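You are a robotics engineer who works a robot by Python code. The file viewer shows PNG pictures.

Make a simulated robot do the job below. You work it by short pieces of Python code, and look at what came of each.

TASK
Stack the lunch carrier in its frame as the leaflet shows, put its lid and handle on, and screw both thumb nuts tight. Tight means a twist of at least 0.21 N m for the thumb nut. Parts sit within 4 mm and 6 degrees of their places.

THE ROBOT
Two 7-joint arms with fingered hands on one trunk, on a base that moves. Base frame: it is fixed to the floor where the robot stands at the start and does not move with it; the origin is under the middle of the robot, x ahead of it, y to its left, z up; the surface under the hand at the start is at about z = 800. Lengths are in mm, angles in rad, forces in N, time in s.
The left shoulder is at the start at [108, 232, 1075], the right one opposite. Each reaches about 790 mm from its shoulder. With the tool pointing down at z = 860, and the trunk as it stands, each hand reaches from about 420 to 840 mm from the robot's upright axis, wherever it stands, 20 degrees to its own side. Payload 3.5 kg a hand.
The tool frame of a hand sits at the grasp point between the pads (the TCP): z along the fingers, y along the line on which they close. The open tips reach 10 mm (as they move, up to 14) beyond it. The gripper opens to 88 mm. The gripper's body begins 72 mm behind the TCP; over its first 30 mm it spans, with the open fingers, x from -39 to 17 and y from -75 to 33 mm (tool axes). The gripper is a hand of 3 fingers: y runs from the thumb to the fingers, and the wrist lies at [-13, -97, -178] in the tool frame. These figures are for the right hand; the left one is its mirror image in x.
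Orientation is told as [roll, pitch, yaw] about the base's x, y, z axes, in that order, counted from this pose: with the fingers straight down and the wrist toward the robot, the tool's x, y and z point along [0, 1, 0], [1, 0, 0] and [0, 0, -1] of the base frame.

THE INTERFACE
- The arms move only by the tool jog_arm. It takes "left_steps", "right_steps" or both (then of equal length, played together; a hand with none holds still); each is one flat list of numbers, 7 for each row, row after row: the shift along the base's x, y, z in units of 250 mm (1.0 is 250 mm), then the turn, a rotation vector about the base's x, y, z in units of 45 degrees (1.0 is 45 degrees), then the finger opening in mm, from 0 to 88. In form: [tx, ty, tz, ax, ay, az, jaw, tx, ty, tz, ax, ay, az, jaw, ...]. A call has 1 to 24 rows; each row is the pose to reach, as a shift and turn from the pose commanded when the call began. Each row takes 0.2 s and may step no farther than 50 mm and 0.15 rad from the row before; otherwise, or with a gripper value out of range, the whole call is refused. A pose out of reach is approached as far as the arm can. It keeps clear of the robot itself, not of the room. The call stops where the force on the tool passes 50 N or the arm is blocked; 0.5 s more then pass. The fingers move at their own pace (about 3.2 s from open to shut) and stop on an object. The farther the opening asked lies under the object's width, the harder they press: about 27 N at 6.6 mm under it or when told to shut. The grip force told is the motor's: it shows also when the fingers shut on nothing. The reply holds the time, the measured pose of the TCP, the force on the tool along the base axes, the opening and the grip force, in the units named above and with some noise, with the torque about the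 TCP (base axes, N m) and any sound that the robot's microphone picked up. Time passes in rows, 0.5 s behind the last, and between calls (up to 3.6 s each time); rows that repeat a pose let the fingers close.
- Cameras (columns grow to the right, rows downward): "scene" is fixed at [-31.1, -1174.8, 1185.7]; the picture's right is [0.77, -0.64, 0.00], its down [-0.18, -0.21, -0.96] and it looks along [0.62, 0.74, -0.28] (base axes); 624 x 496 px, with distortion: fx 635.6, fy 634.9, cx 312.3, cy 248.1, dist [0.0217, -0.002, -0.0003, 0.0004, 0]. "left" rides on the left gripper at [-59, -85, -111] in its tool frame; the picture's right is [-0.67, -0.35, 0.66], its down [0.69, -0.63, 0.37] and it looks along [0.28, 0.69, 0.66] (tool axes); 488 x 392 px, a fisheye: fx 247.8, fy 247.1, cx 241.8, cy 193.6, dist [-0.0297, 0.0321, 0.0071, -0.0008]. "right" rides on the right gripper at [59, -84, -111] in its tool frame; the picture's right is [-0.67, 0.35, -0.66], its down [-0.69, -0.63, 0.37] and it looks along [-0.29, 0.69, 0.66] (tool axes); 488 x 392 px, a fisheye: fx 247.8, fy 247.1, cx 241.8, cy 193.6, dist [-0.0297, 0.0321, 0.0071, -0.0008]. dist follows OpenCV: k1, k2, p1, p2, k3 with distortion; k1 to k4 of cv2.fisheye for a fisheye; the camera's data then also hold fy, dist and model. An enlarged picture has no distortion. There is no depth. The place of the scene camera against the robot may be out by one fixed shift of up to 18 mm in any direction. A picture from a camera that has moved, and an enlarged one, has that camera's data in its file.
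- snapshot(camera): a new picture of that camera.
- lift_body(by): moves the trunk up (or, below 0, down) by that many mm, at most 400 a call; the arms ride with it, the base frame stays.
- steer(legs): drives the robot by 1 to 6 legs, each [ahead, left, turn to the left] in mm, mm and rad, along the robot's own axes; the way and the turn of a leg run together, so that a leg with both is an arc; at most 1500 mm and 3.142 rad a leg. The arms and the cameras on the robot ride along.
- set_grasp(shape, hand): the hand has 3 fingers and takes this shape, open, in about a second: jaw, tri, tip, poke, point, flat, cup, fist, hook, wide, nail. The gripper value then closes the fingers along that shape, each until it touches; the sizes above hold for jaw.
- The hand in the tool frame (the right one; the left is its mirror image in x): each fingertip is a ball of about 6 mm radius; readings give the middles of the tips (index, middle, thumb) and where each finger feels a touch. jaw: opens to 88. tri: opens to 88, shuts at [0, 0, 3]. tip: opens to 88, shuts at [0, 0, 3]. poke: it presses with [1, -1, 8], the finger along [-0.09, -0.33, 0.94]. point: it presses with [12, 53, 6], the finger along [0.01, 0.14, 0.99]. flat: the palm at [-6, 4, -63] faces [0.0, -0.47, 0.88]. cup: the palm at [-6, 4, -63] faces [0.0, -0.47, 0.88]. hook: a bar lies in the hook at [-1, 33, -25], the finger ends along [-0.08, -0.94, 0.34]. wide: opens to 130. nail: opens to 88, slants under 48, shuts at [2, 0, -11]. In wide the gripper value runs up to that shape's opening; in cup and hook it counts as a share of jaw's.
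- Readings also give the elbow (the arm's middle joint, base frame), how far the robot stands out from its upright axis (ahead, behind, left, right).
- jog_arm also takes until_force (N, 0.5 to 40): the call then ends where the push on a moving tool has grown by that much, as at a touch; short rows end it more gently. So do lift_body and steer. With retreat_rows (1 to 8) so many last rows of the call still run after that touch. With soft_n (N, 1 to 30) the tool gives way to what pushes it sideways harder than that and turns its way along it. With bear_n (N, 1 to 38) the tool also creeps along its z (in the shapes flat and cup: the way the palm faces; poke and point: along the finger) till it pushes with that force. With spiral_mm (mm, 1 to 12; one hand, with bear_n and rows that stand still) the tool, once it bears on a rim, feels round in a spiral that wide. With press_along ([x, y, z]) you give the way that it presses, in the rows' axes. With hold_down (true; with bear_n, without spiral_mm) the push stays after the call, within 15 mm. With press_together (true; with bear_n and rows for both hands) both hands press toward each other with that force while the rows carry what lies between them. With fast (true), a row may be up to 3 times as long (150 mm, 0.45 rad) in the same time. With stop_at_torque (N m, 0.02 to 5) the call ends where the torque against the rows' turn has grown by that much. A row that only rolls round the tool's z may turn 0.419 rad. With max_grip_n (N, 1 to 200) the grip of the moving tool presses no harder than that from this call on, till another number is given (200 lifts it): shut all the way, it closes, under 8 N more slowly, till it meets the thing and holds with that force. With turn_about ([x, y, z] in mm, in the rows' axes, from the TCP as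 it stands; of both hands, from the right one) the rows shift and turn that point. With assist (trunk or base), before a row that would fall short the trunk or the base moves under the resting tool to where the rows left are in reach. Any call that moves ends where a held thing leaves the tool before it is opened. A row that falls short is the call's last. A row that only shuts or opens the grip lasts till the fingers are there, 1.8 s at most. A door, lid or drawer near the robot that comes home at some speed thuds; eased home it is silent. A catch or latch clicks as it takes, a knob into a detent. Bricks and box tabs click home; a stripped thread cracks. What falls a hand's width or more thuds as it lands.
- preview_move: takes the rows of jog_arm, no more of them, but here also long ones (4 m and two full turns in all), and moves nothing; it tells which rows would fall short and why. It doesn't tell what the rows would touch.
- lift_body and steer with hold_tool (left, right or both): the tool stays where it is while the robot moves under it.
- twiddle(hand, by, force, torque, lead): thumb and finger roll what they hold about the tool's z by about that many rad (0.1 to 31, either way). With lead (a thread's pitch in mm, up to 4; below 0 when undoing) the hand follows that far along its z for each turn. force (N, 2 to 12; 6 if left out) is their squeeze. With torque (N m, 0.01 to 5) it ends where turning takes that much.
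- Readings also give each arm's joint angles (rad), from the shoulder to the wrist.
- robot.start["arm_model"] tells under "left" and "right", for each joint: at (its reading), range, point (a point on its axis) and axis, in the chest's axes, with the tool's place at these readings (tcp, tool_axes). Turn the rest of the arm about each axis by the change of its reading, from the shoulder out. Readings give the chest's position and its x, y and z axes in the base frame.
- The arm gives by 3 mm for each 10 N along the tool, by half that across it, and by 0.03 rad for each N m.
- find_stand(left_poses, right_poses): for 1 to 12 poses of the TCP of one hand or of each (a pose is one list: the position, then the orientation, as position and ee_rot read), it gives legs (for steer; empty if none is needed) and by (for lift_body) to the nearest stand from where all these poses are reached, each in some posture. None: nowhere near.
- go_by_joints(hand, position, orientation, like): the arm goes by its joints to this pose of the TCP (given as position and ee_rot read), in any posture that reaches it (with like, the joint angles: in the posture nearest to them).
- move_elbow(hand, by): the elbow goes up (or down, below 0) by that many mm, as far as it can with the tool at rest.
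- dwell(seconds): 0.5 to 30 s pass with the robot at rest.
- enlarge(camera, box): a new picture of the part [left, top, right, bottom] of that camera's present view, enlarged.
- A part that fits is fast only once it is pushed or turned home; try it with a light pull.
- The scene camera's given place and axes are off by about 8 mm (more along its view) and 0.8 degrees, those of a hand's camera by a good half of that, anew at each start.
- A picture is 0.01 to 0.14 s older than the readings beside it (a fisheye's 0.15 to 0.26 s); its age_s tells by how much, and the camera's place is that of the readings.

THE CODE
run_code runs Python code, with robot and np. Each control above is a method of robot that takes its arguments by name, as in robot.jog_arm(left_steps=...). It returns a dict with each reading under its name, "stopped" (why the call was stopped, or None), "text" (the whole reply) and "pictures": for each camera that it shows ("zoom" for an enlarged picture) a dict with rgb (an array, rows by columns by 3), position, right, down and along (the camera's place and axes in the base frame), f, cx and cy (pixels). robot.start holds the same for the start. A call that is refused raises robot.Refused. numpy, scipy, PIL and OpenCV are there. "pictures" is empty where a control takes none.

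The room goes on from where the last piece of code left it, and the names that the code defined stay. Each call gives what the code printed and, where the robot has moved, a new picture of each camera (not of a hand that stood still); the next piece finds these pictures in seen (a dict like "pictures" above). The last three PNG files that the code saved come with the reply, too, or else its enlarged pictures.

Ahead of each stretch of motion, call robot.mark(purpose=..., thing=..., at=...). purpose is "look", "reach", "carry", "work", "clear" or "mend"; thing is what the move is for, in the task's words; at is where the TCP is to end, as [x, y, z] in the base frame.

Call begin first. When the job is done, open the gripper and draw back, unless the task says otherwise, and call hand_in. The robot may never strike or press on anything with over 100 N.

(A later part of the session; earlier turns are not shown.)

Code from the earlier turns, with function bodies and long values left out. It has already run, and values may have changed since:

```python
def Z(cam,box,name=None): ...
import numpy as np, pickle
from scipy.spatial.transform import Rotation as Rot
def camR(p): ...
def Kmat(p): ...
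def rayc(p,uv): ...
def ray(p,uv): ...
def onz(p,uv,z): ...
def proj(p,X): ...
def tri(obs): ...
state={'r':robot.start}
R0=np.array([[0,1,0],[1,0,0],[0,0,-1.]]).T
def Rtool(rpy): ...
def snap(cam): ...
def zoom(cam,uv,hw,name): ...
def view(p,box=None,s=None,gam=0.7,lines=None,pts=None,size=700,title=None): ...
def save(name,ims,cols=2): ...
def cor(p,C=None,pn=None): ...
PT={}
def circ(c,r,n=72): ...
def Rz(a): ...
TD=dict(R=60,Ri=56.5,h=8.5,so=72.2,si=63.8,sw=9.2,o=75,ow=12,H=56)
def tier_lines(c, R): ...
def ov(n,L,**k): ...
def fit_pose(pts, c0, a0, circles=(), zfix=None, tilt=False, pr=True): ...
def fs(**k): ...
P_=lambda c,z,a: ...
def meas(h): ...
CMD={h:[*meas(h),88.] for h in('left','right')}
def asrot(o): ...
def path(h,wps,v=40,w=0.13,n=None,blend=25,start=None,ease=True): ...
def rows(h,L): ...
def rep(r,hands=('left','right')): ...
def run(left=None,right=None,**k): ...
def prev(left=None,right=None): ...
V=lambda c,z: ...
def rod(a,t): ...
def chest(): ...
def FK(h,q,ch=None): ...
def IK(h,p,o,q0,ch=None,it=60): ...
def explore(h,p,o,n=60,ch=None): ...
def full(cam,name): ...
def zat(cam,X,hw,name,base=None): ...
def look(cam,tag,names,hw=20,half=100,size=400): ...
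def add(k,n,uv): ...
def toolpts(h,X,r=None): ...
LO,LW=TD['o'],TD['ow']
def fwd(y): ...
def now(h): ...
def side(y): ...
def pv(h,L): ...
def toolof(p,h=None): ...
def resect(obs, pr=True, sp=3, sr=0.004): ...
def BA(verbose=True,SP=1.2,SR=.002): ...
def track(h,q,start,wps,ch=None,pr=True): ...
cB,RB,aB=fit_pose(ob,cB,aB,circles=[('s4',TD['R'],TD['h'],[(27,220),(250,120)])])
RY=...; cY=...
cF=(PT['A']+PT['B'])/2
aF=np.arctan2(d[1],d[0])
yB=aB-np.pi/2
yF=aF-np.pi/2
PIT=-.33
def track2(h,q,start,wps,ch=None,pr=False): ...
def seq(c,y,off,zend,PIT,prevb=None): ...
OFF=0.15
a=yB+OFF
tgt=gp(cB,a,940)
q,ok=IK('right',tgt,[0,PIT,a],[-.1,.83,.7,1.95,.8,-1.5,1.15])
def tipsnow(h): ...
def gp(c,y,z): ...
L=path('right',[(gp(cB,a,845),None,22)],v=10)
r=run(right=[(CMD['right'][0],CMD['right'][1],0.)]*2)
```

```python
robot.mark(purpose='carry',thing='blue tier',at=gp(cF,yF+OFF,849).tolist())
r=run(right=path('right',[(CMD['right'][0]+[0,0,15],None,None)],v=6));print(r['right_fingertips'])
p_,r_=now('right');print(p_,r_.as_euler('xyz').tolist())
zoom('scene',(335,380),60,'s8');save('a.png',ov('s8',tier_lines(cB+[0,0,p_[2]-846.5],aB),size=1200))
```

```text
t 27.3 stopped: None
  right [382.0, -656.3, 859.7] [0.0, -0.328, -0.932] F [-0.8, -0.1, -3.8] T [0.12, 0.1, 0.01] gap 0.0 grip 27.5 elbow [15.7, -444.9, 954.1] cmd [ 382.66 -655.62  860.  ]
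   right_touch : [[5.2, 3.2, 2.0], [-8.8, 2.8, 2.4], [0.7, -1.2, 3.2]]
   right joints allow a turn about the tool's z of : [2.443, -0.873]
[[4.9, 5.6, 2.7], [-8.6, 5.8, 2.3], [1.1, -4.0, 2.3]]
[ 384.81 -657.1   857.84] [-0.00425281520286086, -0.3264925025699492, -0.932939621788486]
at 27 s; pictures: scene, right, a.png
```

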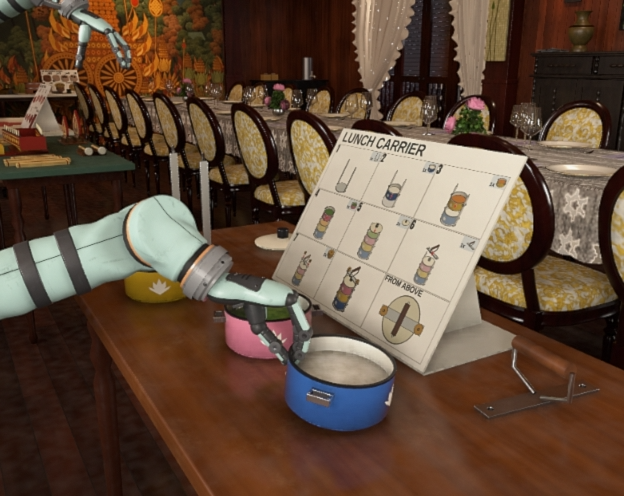

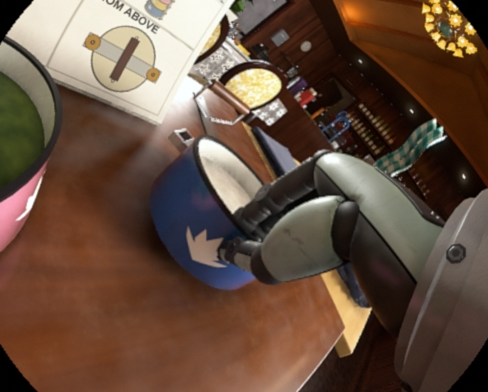

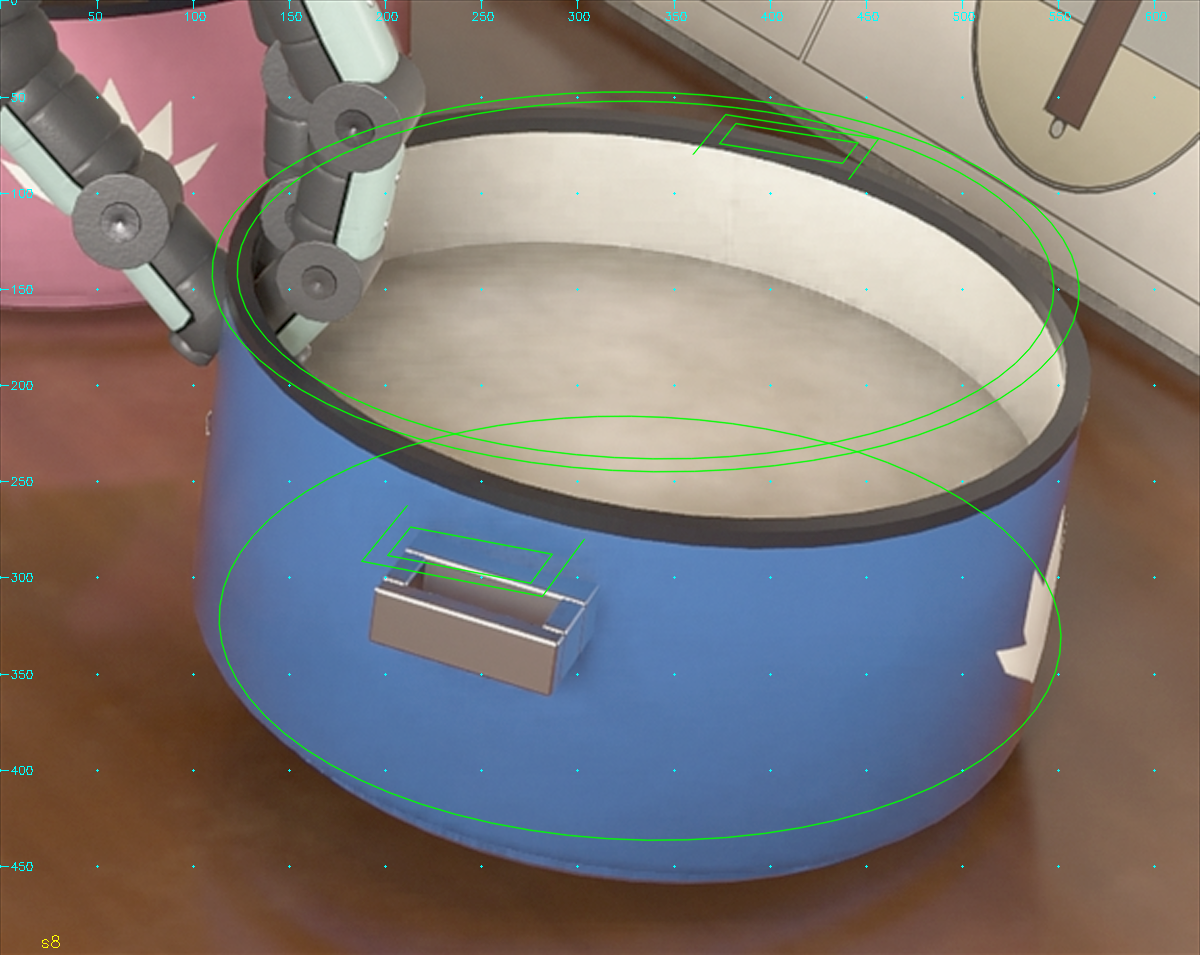

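```python
q0=np.array(state['r']['right_joint angles']);b=yF+OFF
for P2 in(-.55,-.68,-.8):
    o_=lambda t:[0,P2,t]
    w_=[(gp(cB,a,875),o_(a),0)]+seq(cB,yB,OFF,848,P2)[2:]
    print(P2,track2('right',q0,CMD['right'],w_,pr=True)[1]);print(pv('right',w_))
```

```text
[-0.13  0.6   0.47  1.78  0.11 -1.01  1.15] elbow [   1.28 -422.92  937.26] wr [ 268.2  -521.93  975.87]
   [-0.12  0.67  0.53  1.89  0.28 -1.18  1.12] elbow [   4.94 -439.7   950.41] wr [ 268.2  -521.94 1030.87]
   [ 0.27  0.59  0.21  2.15  0.42 -1.64  1.12] elbow [ 123.38 -409.08  936.88] wr [ 346.89 -361.05 1110.87]
   [ 0.65  0.33 -0.12  2.25  0.54 -2.01  1.13] elbow [ 233.19 -311.29  946.58] wr [ 356.57 -199.82 1180.87]
   [ 0.85  0.16 -0.41  2.    0.44 -1.88  1.18] elbow [ 275.83 -240.75  973.29] wr [ 382.7   -73.34 1180.87]
   [ 0.57  0.31 -0.77  1.67 -0.12 -1.2   1.42] elbow [ 204.02 -296.81  922.97] wr [382.69 -73.35 948.87]
   [ 0.6   0.31 -0.71  1.79  0.02 -1.34  1.34] elbow [ 214.06 -295.12  928.82] wr [382.7  -73.34 998.87]
-0.55 m0.25(j4@3) ez922 sv0.34
every row is in reach
   [-0.14  0.53  0.47  1.77 -0.15 -0.85  1.21] elbow [  -3.21 -403.91  924.64] wr [ 261.3  -512.6   952.26]
   [-0.14  0.6   0.52  1.89  0.05 -1.02  1.16] elbow [  -3.04 -423.57  938.48] wr [ 261.31 -512.61 1007.26]
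   [ 0.2   0.54  0.19  2.17  0.21 -1.44  1.07] elbow [ 104.84 -396.67  923.63] wr [ 337.22 -354.66 1087.26]
   [ 0.56  0.3  -0.15  2.28  0.32 -1.78  1.02] elbow [ 209.71 -308.4   929.36] wr [ 345.17 -197.72 1157.26]
   [ 0.76  0.13 -0.43  2.03  0.22 -1.68  1.07] elbow [ 253.9  -237.88  952.37] wr [ 371.13  -74.13 1157.26]
   [ 0.48  0.26 -0.73  1.65 -0.4  -1.05  1.44] elbow [ 178.36 -286.39  907.3 ] wr [371.12 -74.14 925.27]
   [ 0.51  0.26 -0.68  1.78 -0.24 -1.17  1.32] elbow [ 188.14 -286.41  912.13] wr [371.13 -74.14 975.26]
-0.68 m0.22(j4@3) ez907 sv0.32
every row is in reach
   [-0.12  0.44  0.49  1.74 -0.43 -0.7   1.28] elbow [  -1.87 -382.01  911.55] wr [ 256.58 -506.23  929.3 ]
   [-0.14  0.53  0.51  1.88 -0.2  -0.87  1.21] elbow [  -6.08 -405.49  926.17] wr [ 256.61 -506.25  984.31]
   [ 0.15  0.49  0.18  2.16  0.   -1.25  1.06] elbow [  88.66 -384.13  913.15] wr [ 330.62 -350.31 1064.31]
   [ 0.48  0.28 -0.17  2.29  0.13 -1.56  0.95] elbow [ 186.86 -306.26  915.71] wr [ 337.39 -196.29 1134.3 ]
   [ 0.68  0.11 -0.44  2.05  0.02 -1.48  1.  ] elbow [ 232.58 -235.63  935.43] wr [ 363.25  -74.67 1134.31]
   [ 0.4   0.19 -0.67  1.6  -0.7  -0.88  1.49] elbow [ 154.14 -271.56  895.05] wr [363.23 -74.68 902.32]
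   [ 0.42  0.2  -0.64  1.75 -0.5  -0.99  1.33] elbow [ 162.89 -273.45  898.67] wr [363.25 -74.68 952.31]
-0.8 m0.21(j4@3) ez895 sv0.27
every row is in reach
at 27 s; pictures: scene
```

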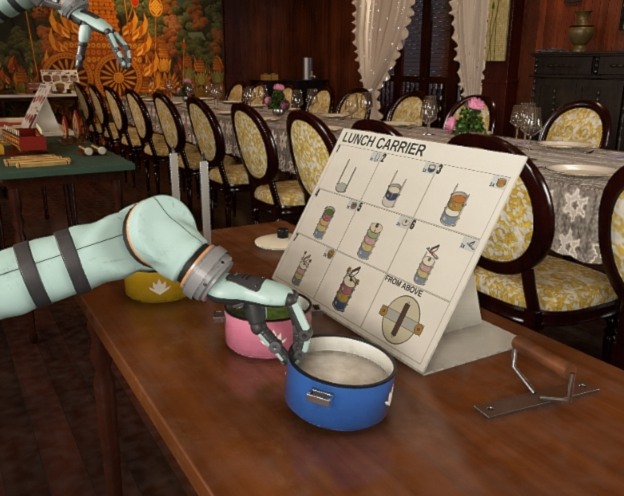

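```python
r=run(right=path('right',[(CMD['right'][0]+[0,0,2],[0,-.63,a],None)],w=.07));print(r['right_fingertips'])
p_,r_=now('right');print(p_,r_.as_euler('xyz').tolist())
zoom('scene',(335,380),60,'s9');save('a.png',ov('s9',tier_lines(cB+[0,0,p_[2]-846.5],aB),size=1200))
```

```text
t 28.9 stopped: None
  right [382.8, -655.9, 862.2] [-0.002, -0.629, -0.933] F [0.0, -0.3, -4.7] T [0.16, 0.11, -0.01] gap 0.0 grip 26.5 elbow [-2.7, -404.8, 926.7] cmd [ 382.66 -655.62  862.  ]
   right_touch : [[5.4, 4.0, 0.1], [-9.6, 4.1, 1.8], [0.2, -2.0, 3.2]]
   right joints allow a turn about the tool's z of : [3.316, -5.061]
[[4.9, 5.6, 2.7], [-8.9, 6.5, 4.6], [0.5, -3.8, 0.9]]
[ 383.81 -656.97  861.62] [-0.0016676347264461544, -0.6298044087666342, -0.9357072962141525]
at 29 s; pictures: scene, right, a.png
```

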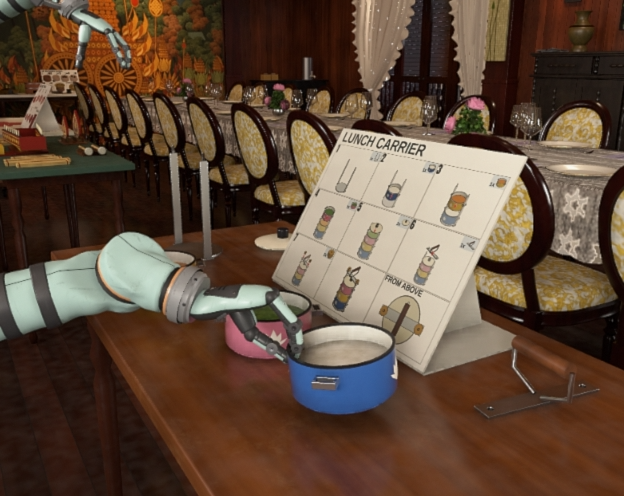

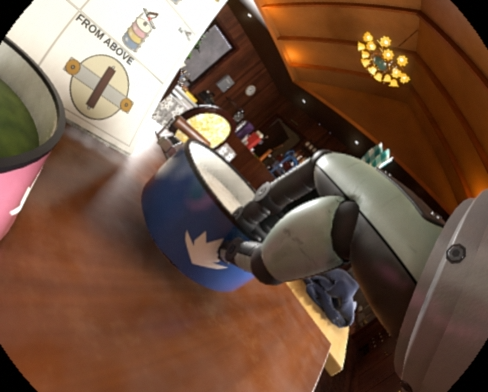

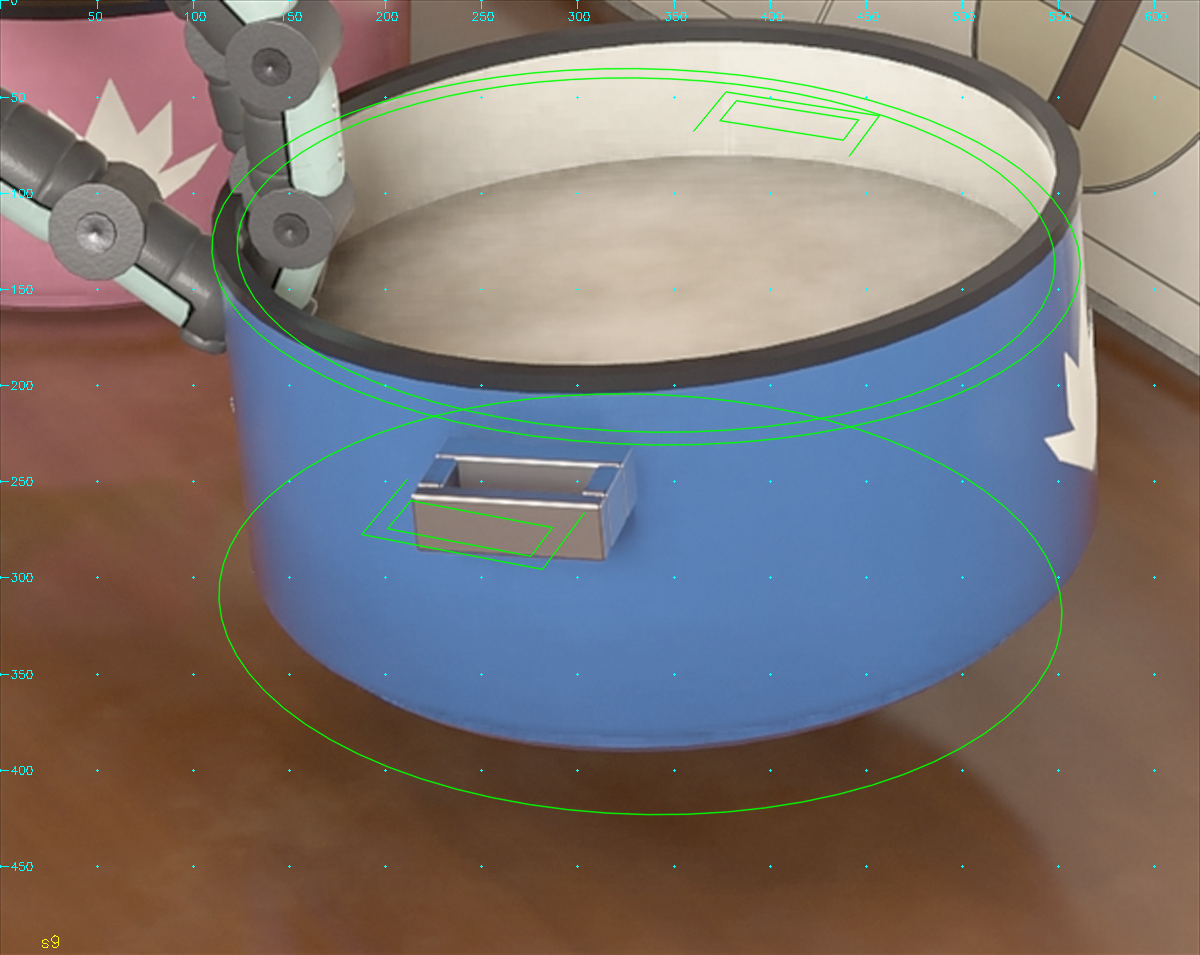

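```python
def oncyl(p,uv,c,R,rad):
    out=[]
    for d in ray(p,uv):
        o_=(p['position']-c)@R;d=d@R;A_=d[:2]@d[:2];B_=2*o_[:2]@d[:2];C_=o_[:2]@o_[:2]-rad**2
        out.append(o_+d*(-B_-np.sqrt(B_*B_-4*A_*C_))/2/A_)
    return np.array(out)
EM=oncyl(cor('s_Y'),[(305,267),(270,285),(342,281),(246,315),(372,306),(311,357)],cY,RY,60.3);print(EM)
ob=[('s9',(-LO,LW,0),(213,256)),('s9',(-LO,-LW,0),(311,263))]
ci=[('s9',TD['R'],TD['h'],[(110,130),(562,87),(370,9)]),('s9',TD['Ri'],TD['h'],[(310,189),(548,92)])]
c_,R_,a_=fit_pose(ob,cB+[0,0,22],aB,circles=ci,tilt=True)
zat('right',c_+R_@[68,0,0],24,'r9_lug');zat('right',c_+R_@[0,60,-18],30,'r9_em')
EMm=np.array([[0,60.3,EM[0,2]],[10.3,59.4,EM[1,2]],[-10.3,59.4,EM[1,2]],[18,57.6,EM[3,2]],[-18,57.6,EM[3,2]],[0,60.3,EM[5,2]]])
save('a.png',[ov('s9',tier_lines(c_,R_),s=1),ov('r9_lug',tier_lines(c_,R_),s=1),view('r9_em',s=1,pts=proj(cor('r9_em'),EMm@R_.T+c_))],3)
```

```text
[[  0.11 -60.3   -2.29]
 [-10.23 -59.43  -7.49]
 [ 10.32 -59.41  -7.56]
 [-17.78 -57.62 -16.93]
 [ 18.37 -57.43 -16.53]
 [  0.06 -60.3  -30.26]]
fit [ 414.91 -706.9   873.6 ] yaw,tilts [33.15 -3.66 -2.41] rms 0.06 max 0.13
at 29 s; pictures: a.png
```

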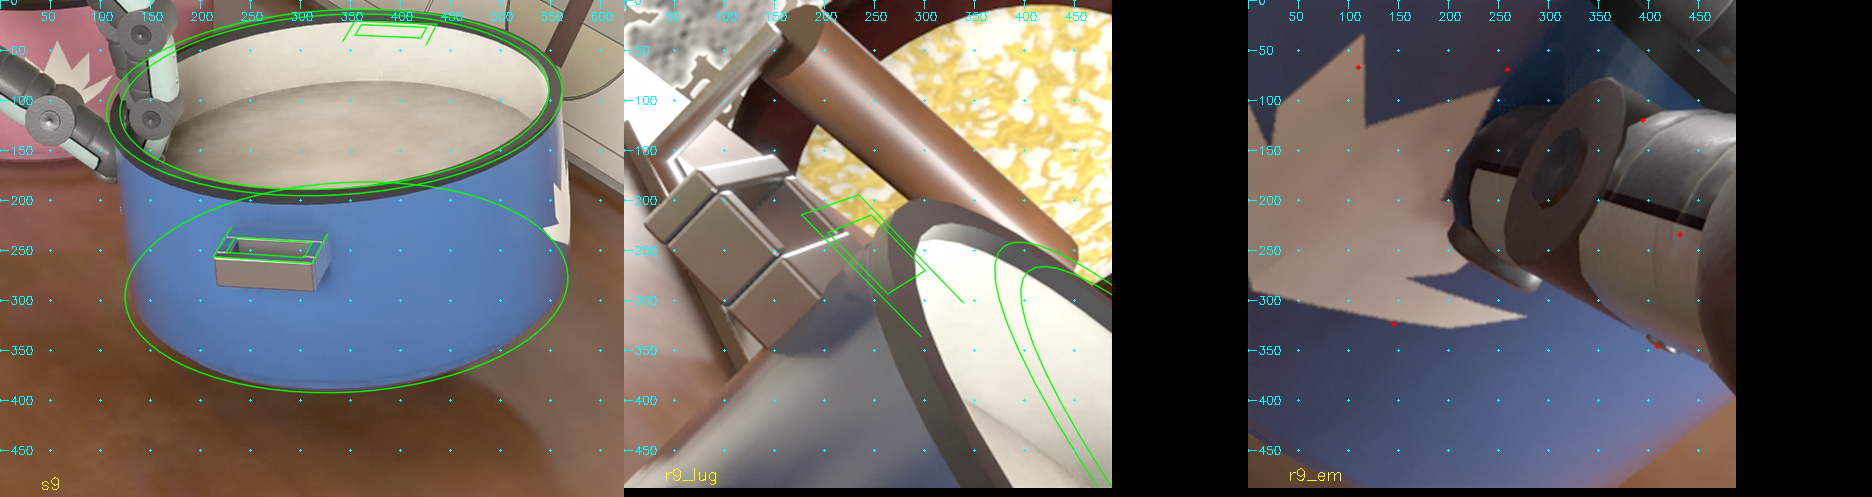

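```python
EMm=np.array([[0,60.3,-2.3],[10.3,59.4,-7.5],[-10.3,59.4,-7.5],[18.1,57.5,-16.7],[-18.1,57.5,-16.7],[0,60.3,-30.3]])
ob2=ob+[('r9_lug',(LO,LW,0),(72,171)),('r9_lug',(LO,-LW,0),(151,155)),('r9_em',EMm[3],(115,34)),('r9_em',EMm[1],(252,84)),('r9_em',EMm[4],(279,317))]
c_,R_,a_=fit_pose(ob2,c_,a_,circles=ci,tilt=True)
save('a.png',[ov('s9',tier_lines(c_,R_),s=1),ov('r9_lug',tier_lines(c_,R_),s=1),view('r9_em',s=1,pts=proj(cor('r9_em'),EMm@R_.T+c_))],3)
def goal(h,c,R,cg,Rg):
    D=Rot.from_matrix(Rg@R.T);return cg+D.apply(CMD[h][0]-c),D*CMD[h][1]
pg,rg_=goal('right',c_,R_,V(cF,1032),Rz(aF));print(pg,rg_.as_euler('xyz'))
```

```text
fit [ 419.31 -700.52  870.45] yaw,tilts [34.89 -1.38 -1.75] rms 1.97 max 4.90
[ 558.08  -44.36 1025.76] [-0.01 -0.59 -0.05]
at 29 s; pictures: a.png
```

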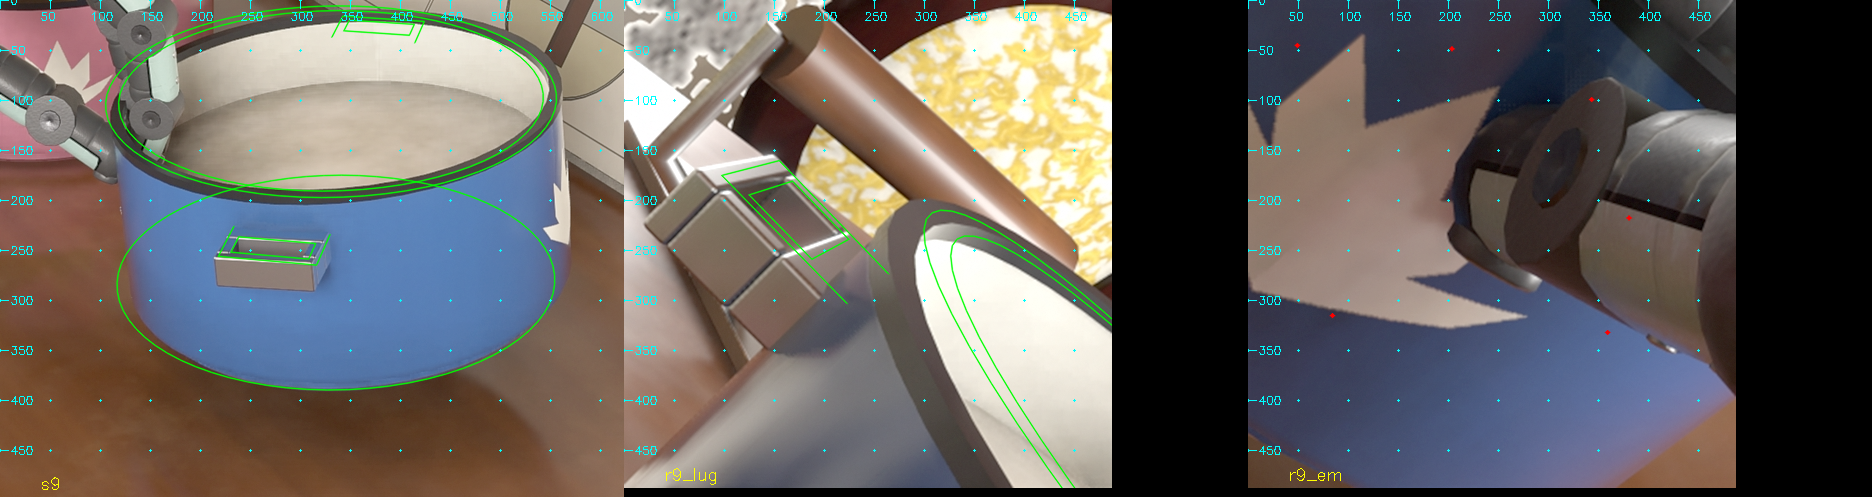

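```python
ob2=ob+[('r9_lug',(LO,LW,0),(72,171)),('r9_lug',(LO,-LW,0),(151,155)),('r9_em',EMm[1],(115,34)),('r9_em',EMm[0],(252,84)),('r9_em',EMm[4],(279,317))]
c_,R_,a_=fit_pose(ob2,c_,a_,circles=ci,tilt=True)
save('a.png',[ov('s9',tier_lines(c_,R_),s=1),ov('r9_lug',tier_lines(c_,R_),s=1),view('r9_em',s=1,pts=proj(cor('r9_em'),EMm@R_.T+c_))],3)
pg,rg_=goal('right',c_,R_,V(cF,1035),Rz(aF));print(pg,rg_.as_euler('xyz').tolist())
INH=(CMD['right'][1].inv().apply(c_-CMD['right'][0]),CMD['right'][1].inv().as_matrix()@R_)
def held(h='right'): return CMD[h][0]+CMD[h][1].apply(INH[0]),CMD[h][1].as_matrix()@INH[1]
def wp_obj(c,yaw,j=0):
    r_=Rot.from_matrix(Rz(yaw)@INH[1].T);return (np.array(c,float)-r_.apply(INH[0]),r_,j)
w_=[wp_obj([425,-690,950],aB),wp_obj([520,-480,1030],.65*aB+.35*aF),wp_obj([560,-260,1095],.25*aB+.75*aF),wp_obj(V(cF,1095),aF),wp_obj(V(cF,1075),aF)]
L=path('right',w_,v=42);print(len(L));print(track2('right',np.array(state['r']['right_joint angles']),CMD['right'],w_+[wp_obj(V(cF,850),aF)],pr=True)[1]);print(pv('right',w_))
```

```text
fit [ 421.91 -700.8   869.14] yaw,tilts [32.15 -4.52 -3.44] rms 0.25 max 1.03
[ 556.21  -48.99 1033.81] [-0.0017720985973776447, -0.5308929569265262, -0.005653991094125538]
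20
   [-0.01  0.6   0.55  1.94  0.27 -1.38  1.12] elbow [  35.56 -424.31  935.37] wr [ 286.08 -501.35 1053.03]
   [ 0.29  0.49  0.29  2.26  0.45 -1.84  1.1 ] elbow [ 130.98 -383.42  923.4 ] wr [ 324.67 -350.63 1133.02]
   [ 0.64  0.24 -0.    2.35  0.59 -2.2   1.1 ] elbow [ 229.65 -289.88  938.69] wr [ 329.66 -217.2  1198.02]
   [ 0.89  0.09 -0.38  1.97  0.41 -2.    1.21] elbow [ 280.33 -216.45  979.59] wr [ 382.57  -60.35 1198.02]
   [ 0.85  0.11 -0.42  1.97  0.38 -1.95  1.23] elbow [ 272.83 -226.36  970.83] wr [ 382.57  -60.34 1178.02]
   [ 0.59  0.29 -0.79  1.66 -0.1  -1.32  1.5 ] elbow [ 208.99 -287.46  924.29] wr [382.56 -60.35 953.03]
m0.15(j4@2) ez922 sv0.31
every row is in reach
at 29 s; pictures: scene, a.png
```

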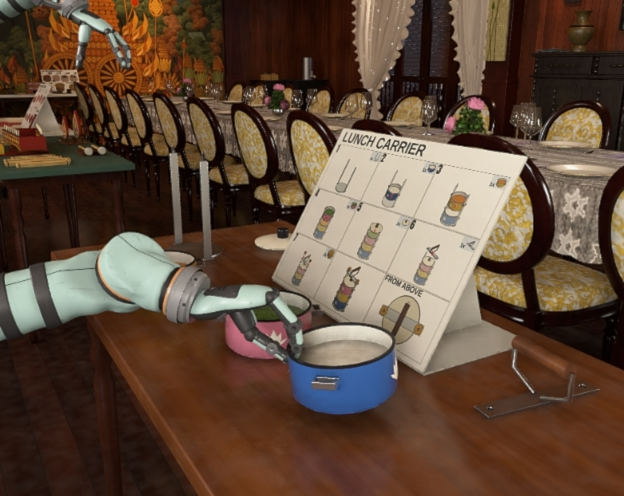

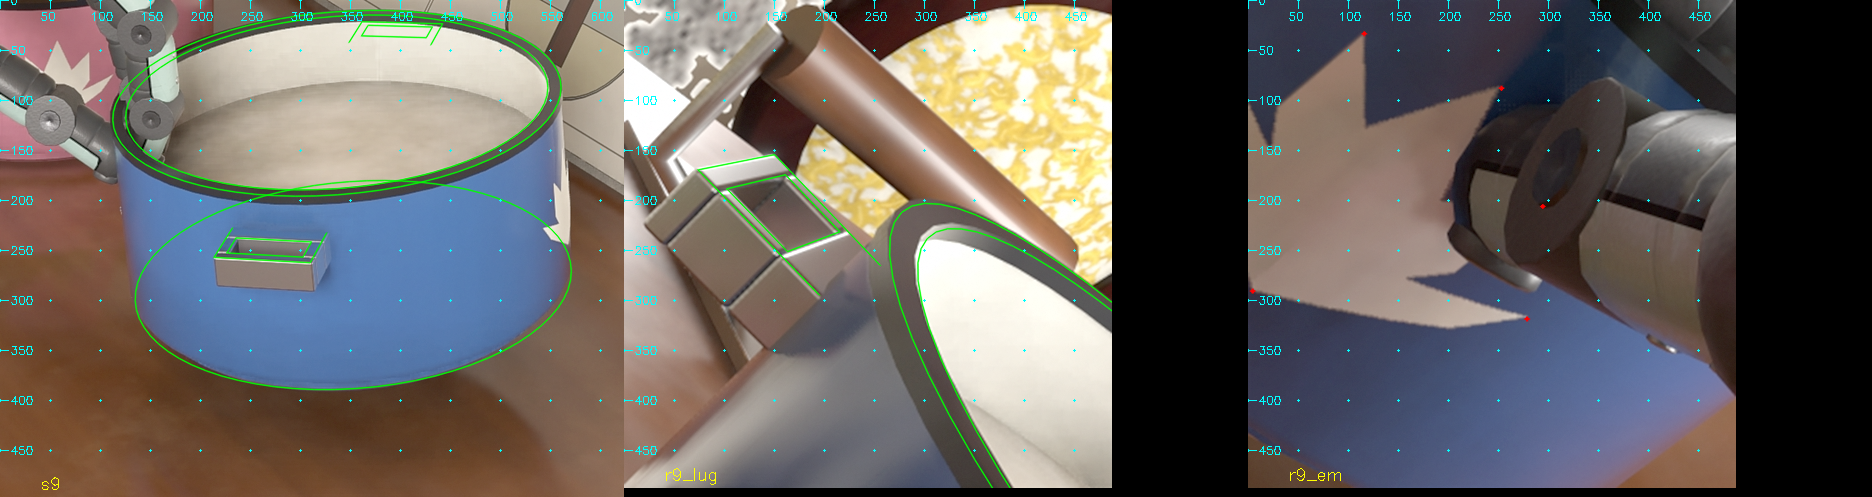

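```python
robot.mark(purpose='carry',thing='blue tier',at=wp_obj(V(cF,850),aF)[0].tolist())
L=path('right',w_,v=42,n=24,blend=30)
r=run(right=L);print(r['right_fingertips'])
c_,R_=held()
zat('scene',c_+[0,0,-20],50,'s10');zat('left',c_+[0,0,-20],50,'l10');zat('right',c_+R_@[68,0,0],24,'r10_lug');zat('right',c_+R_@[0,60,-18],30,'r10_em')
save('a.png',[ov('s10',tier_lines(c_,R_),size=700),ov('l10',tier_lines(c_,R_),size=600),ov('r10_lug',tier_lines(c_,R_),s=1),view('r10_em',s=1,pts=proj(cor('r10_em'),EMm@R_.T+c_))],2)
```

```text
t 34.6 stopped: None
  right [556.0, -48.6, 1073.8] [-0.008, -0.527, -0.002] F [-0.7, -0.7, -3.7] T [0.01, 0.24, 0.0] gap 0.0 grip 26.5 elbow [288.0, -243.5, 978.3] cmd [ 556.21  -48.99 1073.81]
   right_touch : [[5.3, 3.3, 0.2], [-12.1, 4.1, 2.4], [0.5, -1.5, 3.0]]
   right joints allow a turn about the tool's z of : [0.873, -5.411]
[[4.9, 5.6, 2.7], [-10.9, 5.9, 2.8], [0.5, -3.8, 0.9]]
at 35 s; pictures: scene, right, a.png
```

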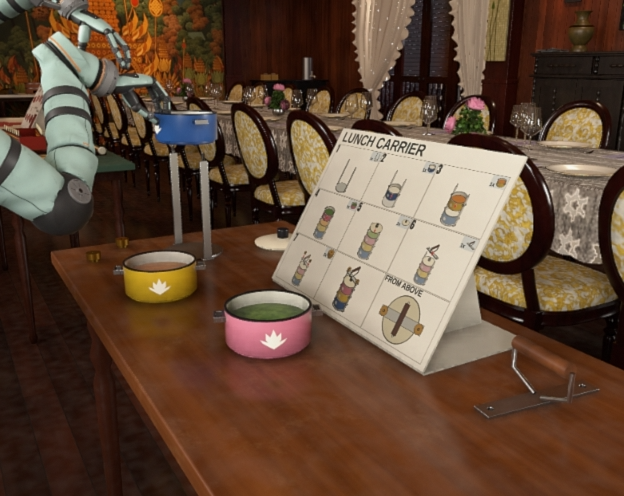

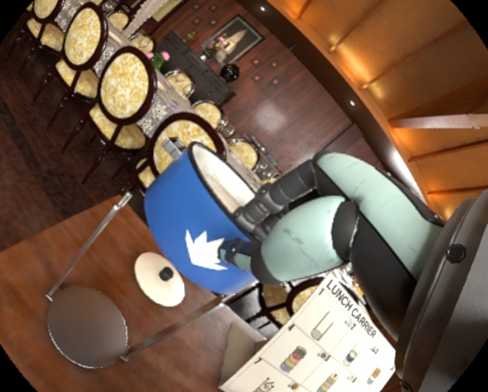

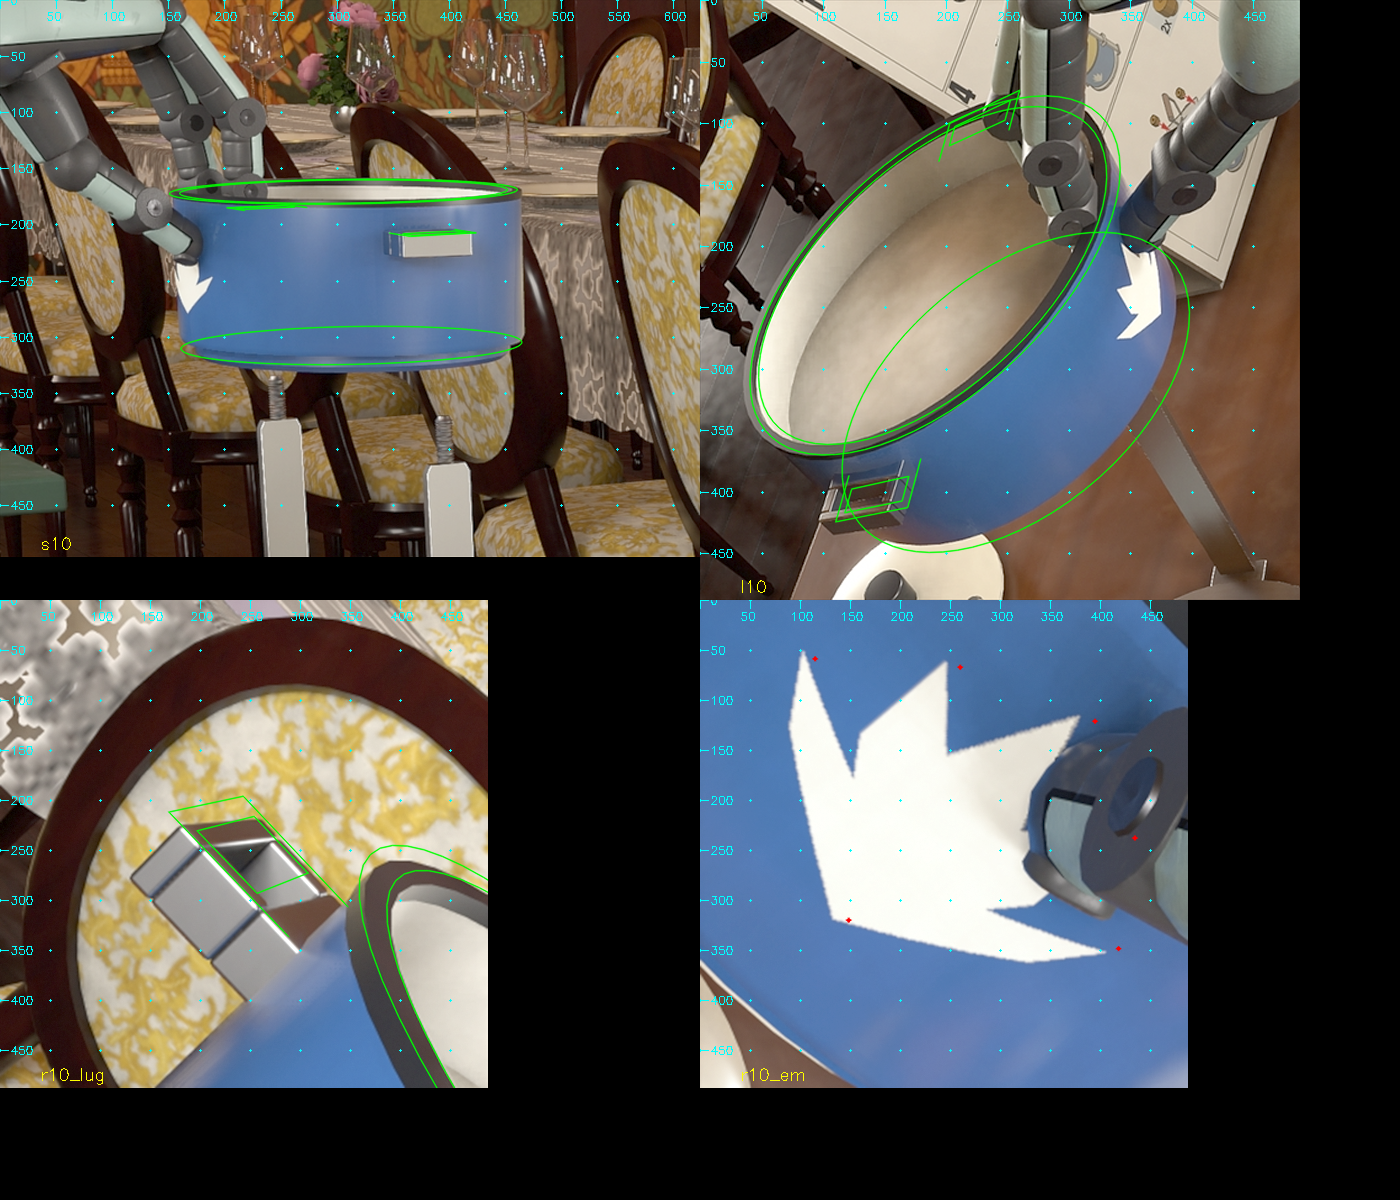

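```python
save('a.png',look('right','r10',['A','B','knob','tB1','Lbl','Ltl']),3)
save('b.png',look('left','l10x',['A','n1','n2','knob','tB1','Lbl']),3)
zat('left',c_+R_@[68,0,0],18,'l10_lug');zat('scene',c_+R_@[-68,0,-20],35,'s10_lug')
save('c.png',[view('l10_lug',size=620),view('s10_lug',s=1.25)])
```

```text
r10_A [257.62 243.99]
r10_B [243.05 238.83]
r10_knob [254.16 236.47]
r10_tB1 [261.78 217.13]
r10_Lbl [248.9  402.34]
r10_Ltl [231.06 230.91]
l10x_A [236.96 249.86]
l10x_n1 [229.56 235.03]
l10x_n2 [226.84 246.94]
l10x_knob [242.48 245.67]
l10x_tB1 [233.13 250.29]
l10x_Lbl [228.29 258.57]
at 35 s; pictures: a.png, b.png, c.png
```

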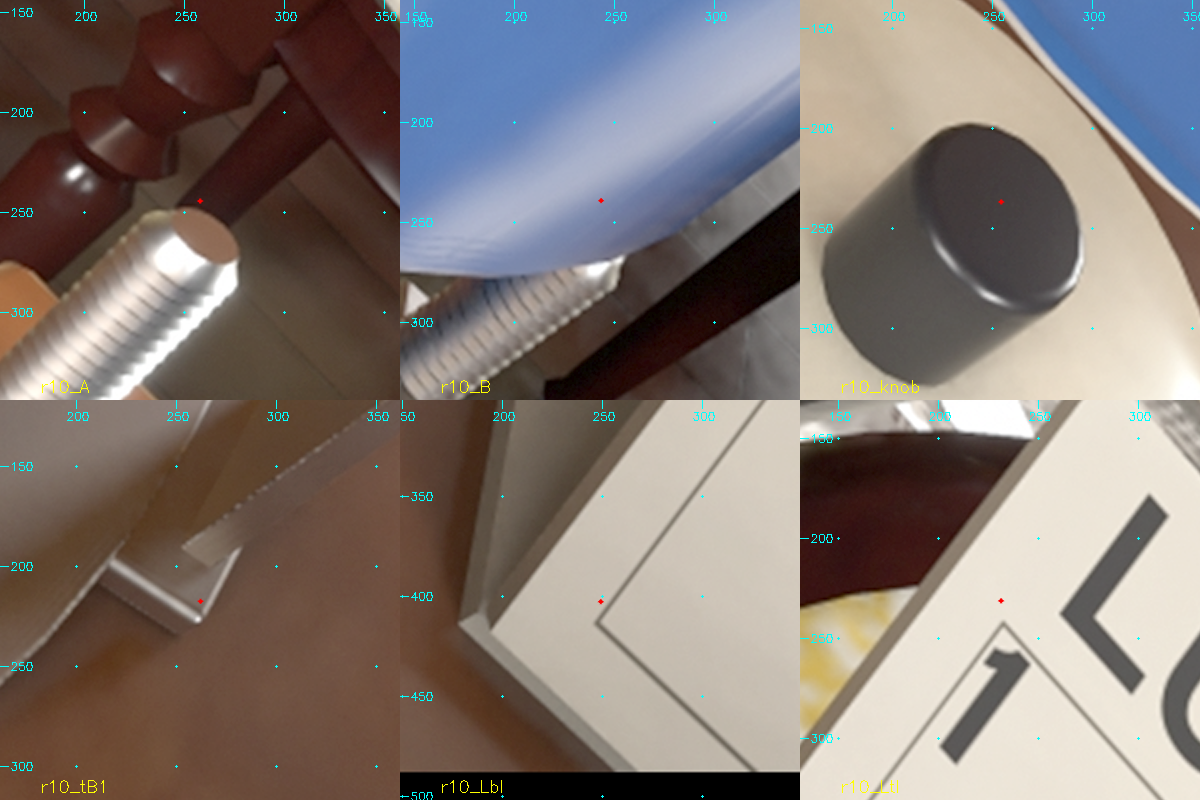

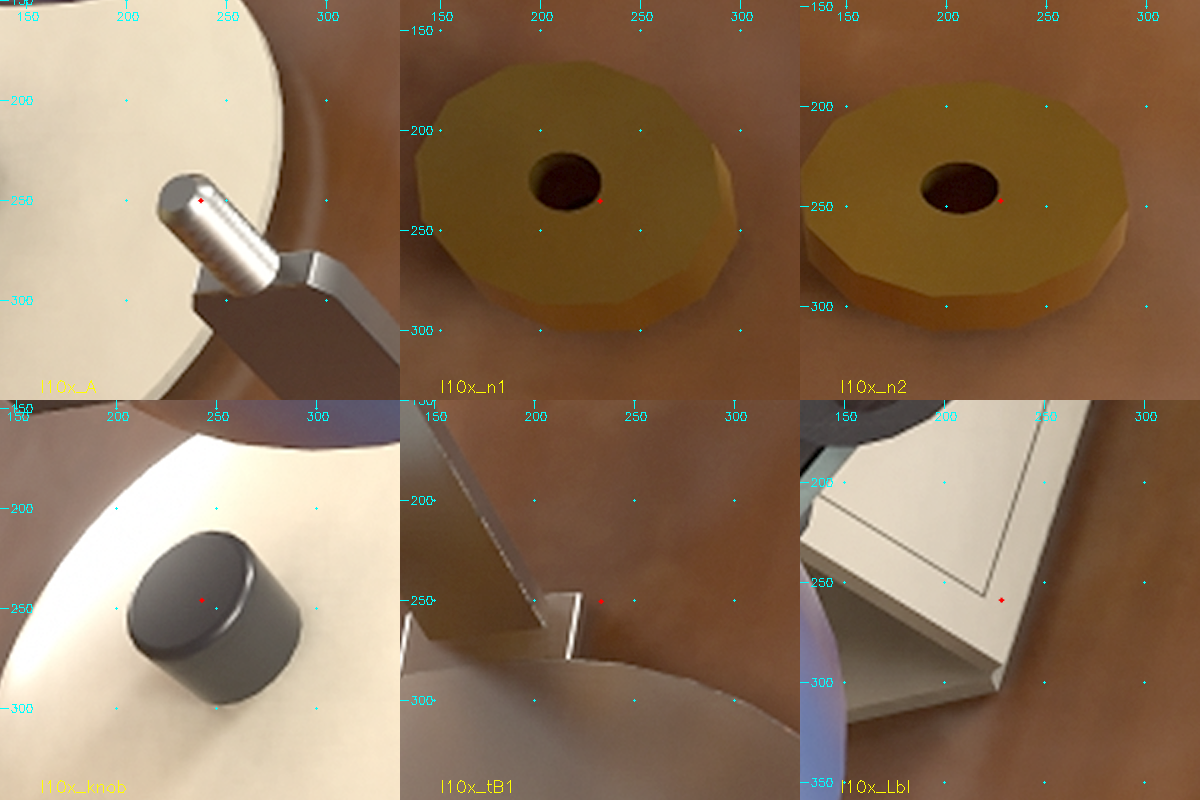

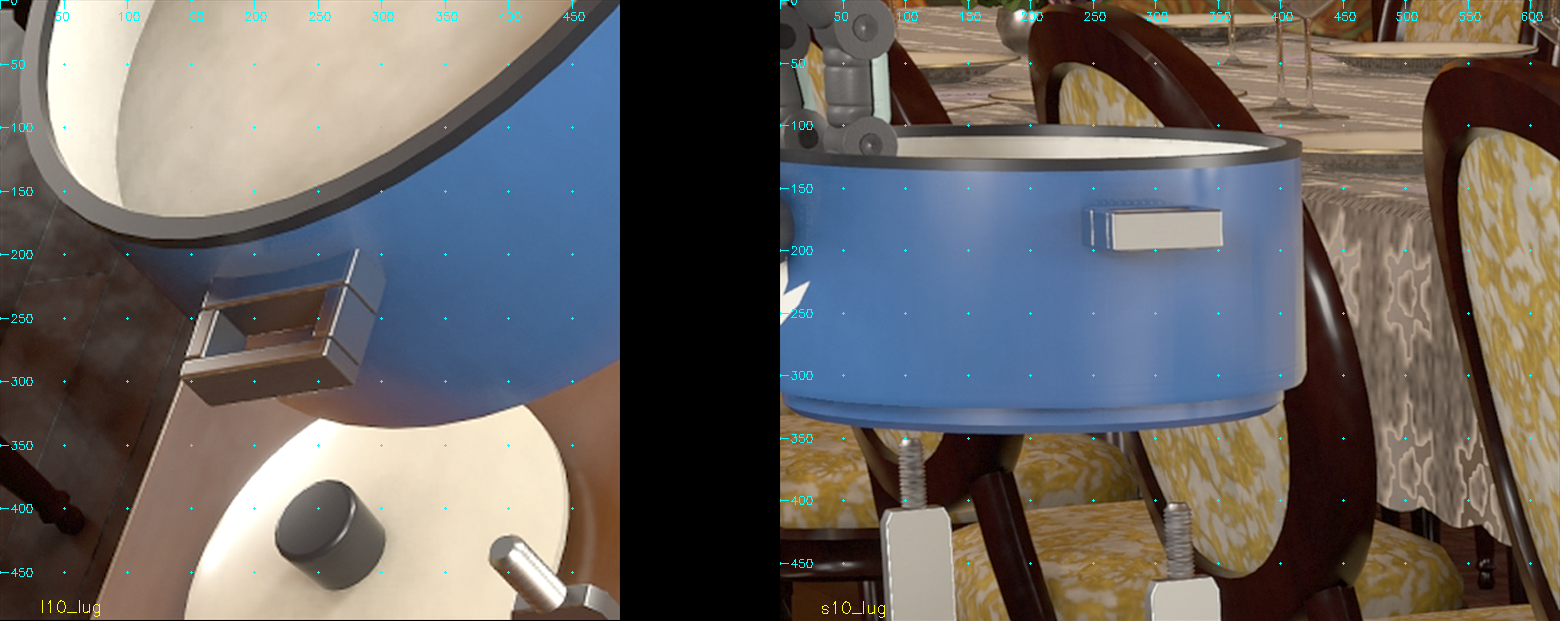

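```python
for k,uv in dict(A=(260.5,261),knob=(253,244),tB1=(262,227.5),Lbl=(247,413),Ltl=(232.5,242)).items(): add(k,'r10_'+k,uv)
for k,uv in dict(A=(227,246),n1=(212.5,225.5),n2=(206.5,240.5),knob=(237,242),tB1=(223,246),Lbl=(220,256.5)).items(): add(k,'l10x_'+k,uv)
BA()
cF=(PT['A']+PT['B'])/2;d=PT['A']-PT['B'];aF=np.arctan2(d[1],d[0]);print(cF,np.degrees(aF),np.linalg.norm(d))
ob=[('l10_lug',(LO,LW,0),(256,281)),('l10_lug',(LO,-LW,0),(142.5,295)),('s10_lug',(-LO,LW,0),(266.4,172)),('s10_lug',(-LO,-LW,0),(353.6,169.6)),('r10_lug',(LO,LW,0),(180,228)),('r10_lug',(LO,-LW,0),(254,219))]+[('r10_em',EMm[i],uv) for i,uv in((3,(103,49)),(1,(246,60)),(0,(380,115)),(4,(408,352)),(5,(132,319)))]
c_,R_,a_=fit_pose(ob,c_,aF,tilt=True)
def report(c,R):
    for k,s in(('A',1),('B',-1)): print(k,'slot - stud (along, across, up)',(c+R@[68*s,0,-7]-PT[k])@Rz(aF))
report(c_,R_)
def frame_lines():
    L=[]
    for k in'AB':
        for dx in(-2,2):
            for dy in(-8,8): L.append(np.array([[dx,dy,-20],[dx,dy,-210]])@Rz(aF).T+PT[k])
    return L+[circ(V(cF,804),60)]
save('a.png',[ov('s_base',frame_lines()),ov('l0_base',frame_lines())])
```

```text
scene [0.23 7.55 9.57] [0.   0.98 0.16]
left [ 2.92 -2.53 -3.55] [-0.26  0.51 -0.38]
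right [-1.26 -4.87  3.8 ] [0.1  0.09 0.01]
('left', 0.0) [ 0.16  0.   -0.24] [ 0.04 -0.04 -0.04]
('left', 5.2) [-0.07 -0.62  1.62] [ 0.01  0.05 -0.  ]
('left', 34.6) [ 0.34  0.23 -1.72] [-0.08  0.04  0.  ]
('right', 0.0) [-0.   -0.03  0.36] [0.02 0.01 0.03]
('right', 5.2) [-1.16 -0.28 -0.25] [ 0.02 -0.03 -0.01]
('right', 12.4) [1.09 0.34 0.22] [-0.04  0.02  0.03]
('right', 34.6) [-0.14 -0.66 -0.02] [ 0.01  0.01 -0.05]
A [ 621.73   22.01 1012.28] res [0.14 0.04 0.08 0.07 0.01 0.05]
B [ 610.72 -113.72 1012.27] res [0.35 0.08 0.09 0.11]
n1 [522.96  84.53 816.78] res [0.08 0.08 0.1  0.05]
n2 [435.88  25.55 816.78] res [0.2  0.02 0.03 0.13]
knob [ 793.39 -124.38  834.06] res [0.11 0.17 0.19 0.47 0.14 0.12]
Lbl [ 631.62 -308.8   810.39] res [0.15 0.09 0.09 0.08 0.09]
Ltl [ 760.39 -333.15 1038.22] res [0.09 0.1  0.09]
Lbr [ 556.93 -704.78  810.4 ] res [0.08 0.19 0.05 0.05]
Li1 [ 594.83 -605.48  843.25] res [0.09 0.04 0.08]
Li2 [ 580.97 -679.5   843.26] res [0.04 0.19 0.04 0.02]
H1 [ 542.8  -818.36  802.97] res [0.02 0.11 0.01 0.03]
tB1 [ 599.11 -116.54  802.31] res [0.54 0.27 0.22 0.09 0.09]
tB2 [ 622.07 -119.27  802.25] res [0.28 0.41]
Y1a [ 380.3  -196.55  846.  ] res [0.03 0.01]
Y2a [ 509.98 -271.4   845.99] res [0.18 0.07]
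cost 16.324864598653555
[ 616.23  -45.85 1012.27] 85.36254706423529 136.17194469627177
fit [ 617.39  -46.01 1074.01] yaw,tilts [82.82 -0.21  0.6 ] rms 0.15 max 0.43
A slot - stud (along, across, up) [-0.25 -4.11 54.39]
B slot - stud (along, across, up) [ 0.06  1.91 55.08]
at 35 s; pictures: a.png
```

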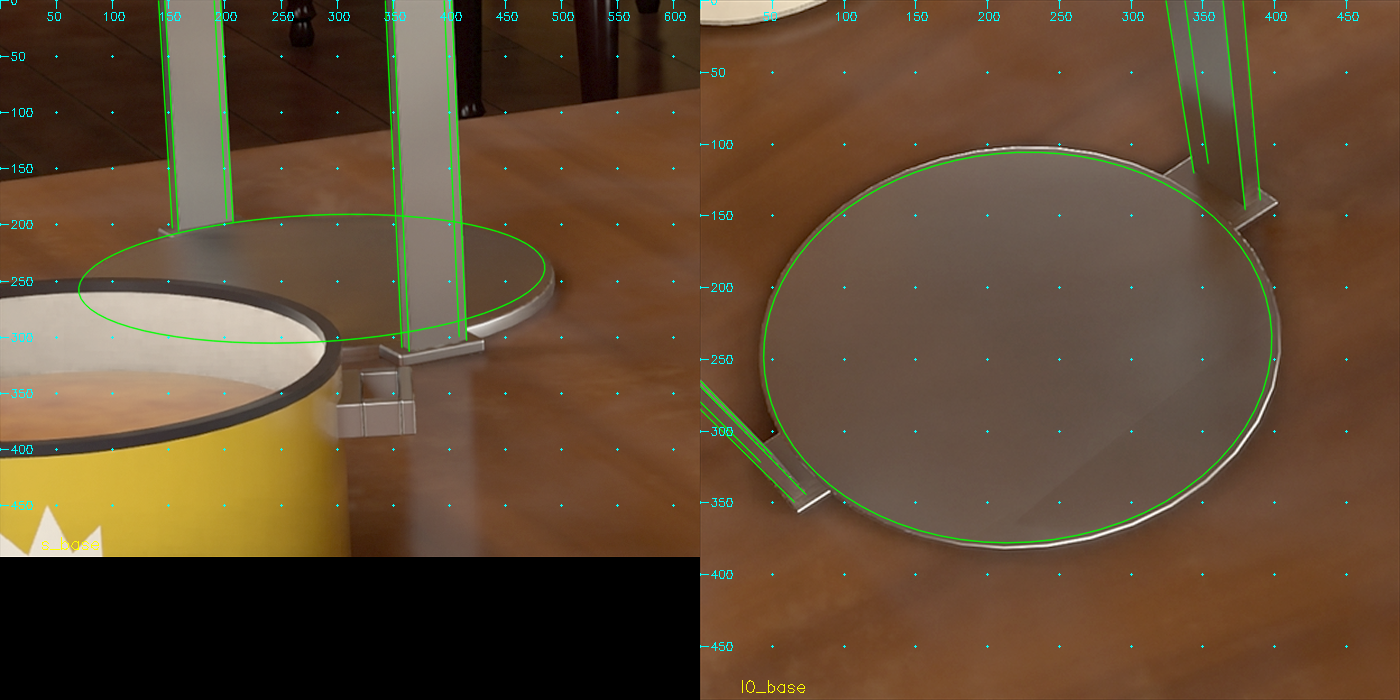

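```python
def setinh(c,R,h='right'):
    global INH
    INH=(CMD[h][1].inv().apply(c-CMD[h][0]),CMD[h][1].inv().as_matrix()@R)
setinh(c_,R_)
r=run(right=path('right',[wp_obj(V(cF,1060),aF),wp_obj(V(cF,1024),aF)],v=12,blend=5))
def lugcheck(tag,c,R,hwl=16,hwr=30,cams='lsr'):
    out=[]
    for k,cam,X,hw,half in(('l','left',c+R@[68,0,-6],hwl,170),('s','scene',c+R@[-68,0,-6],35,100),('r','right',c+R@[68,0,-8],hwr,170)):
        if k not in cams: continue
        n=k+tag;zat(cam,X,hw,n);p=cor(n);u=proj(p,X)[0];s=-1 if k=='s' else 1
        q=proj(p,[c+R@[s*LO,LW,0],c+R@[s*LO,-LW,0],PT['B' if k=='s' else 'A']]);print(n,q.round(1).tolist())
        out.append(view(n,box=[u[0]-half,u[1]-half,u[0]+half,u[1]+half],size=560,pts=q))
    save('a.png',out,3)
c_,R_=held();lugcheck('11',c_,R_)
```

```text
t 36.1 stopped: None
  right [553.9, -50.6, 1023.9] [0.004, -0.54, 0.034] F [0.0, -0.1, -3.6] T [0.02, 0.19, 0.01] gap 0.0 grip 27.7 elbow [265.5, -283.2, 966.8] cmd [ 555.25  -51.54 1023.15]
   right_touch : [[5.6, 3.3, 0.7], [-10.5, 4.4, 1.8], [-0.6, -1.7, 2.9]]
   right joints allow a turn about the tool's z of : [0.873, -5.411]
l11 [[272.0, 254.6], [157.6, 268.5], [250.2, 261.4]]
s11 [[277.5, 230.8], [360.0, 224.1], [309.5, 268.7]]
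r11 [[222.8, 168.2], [296.3, 160.3], [234.5, 282.0]]
at 36 s; pictures: scene, right, a.png
```

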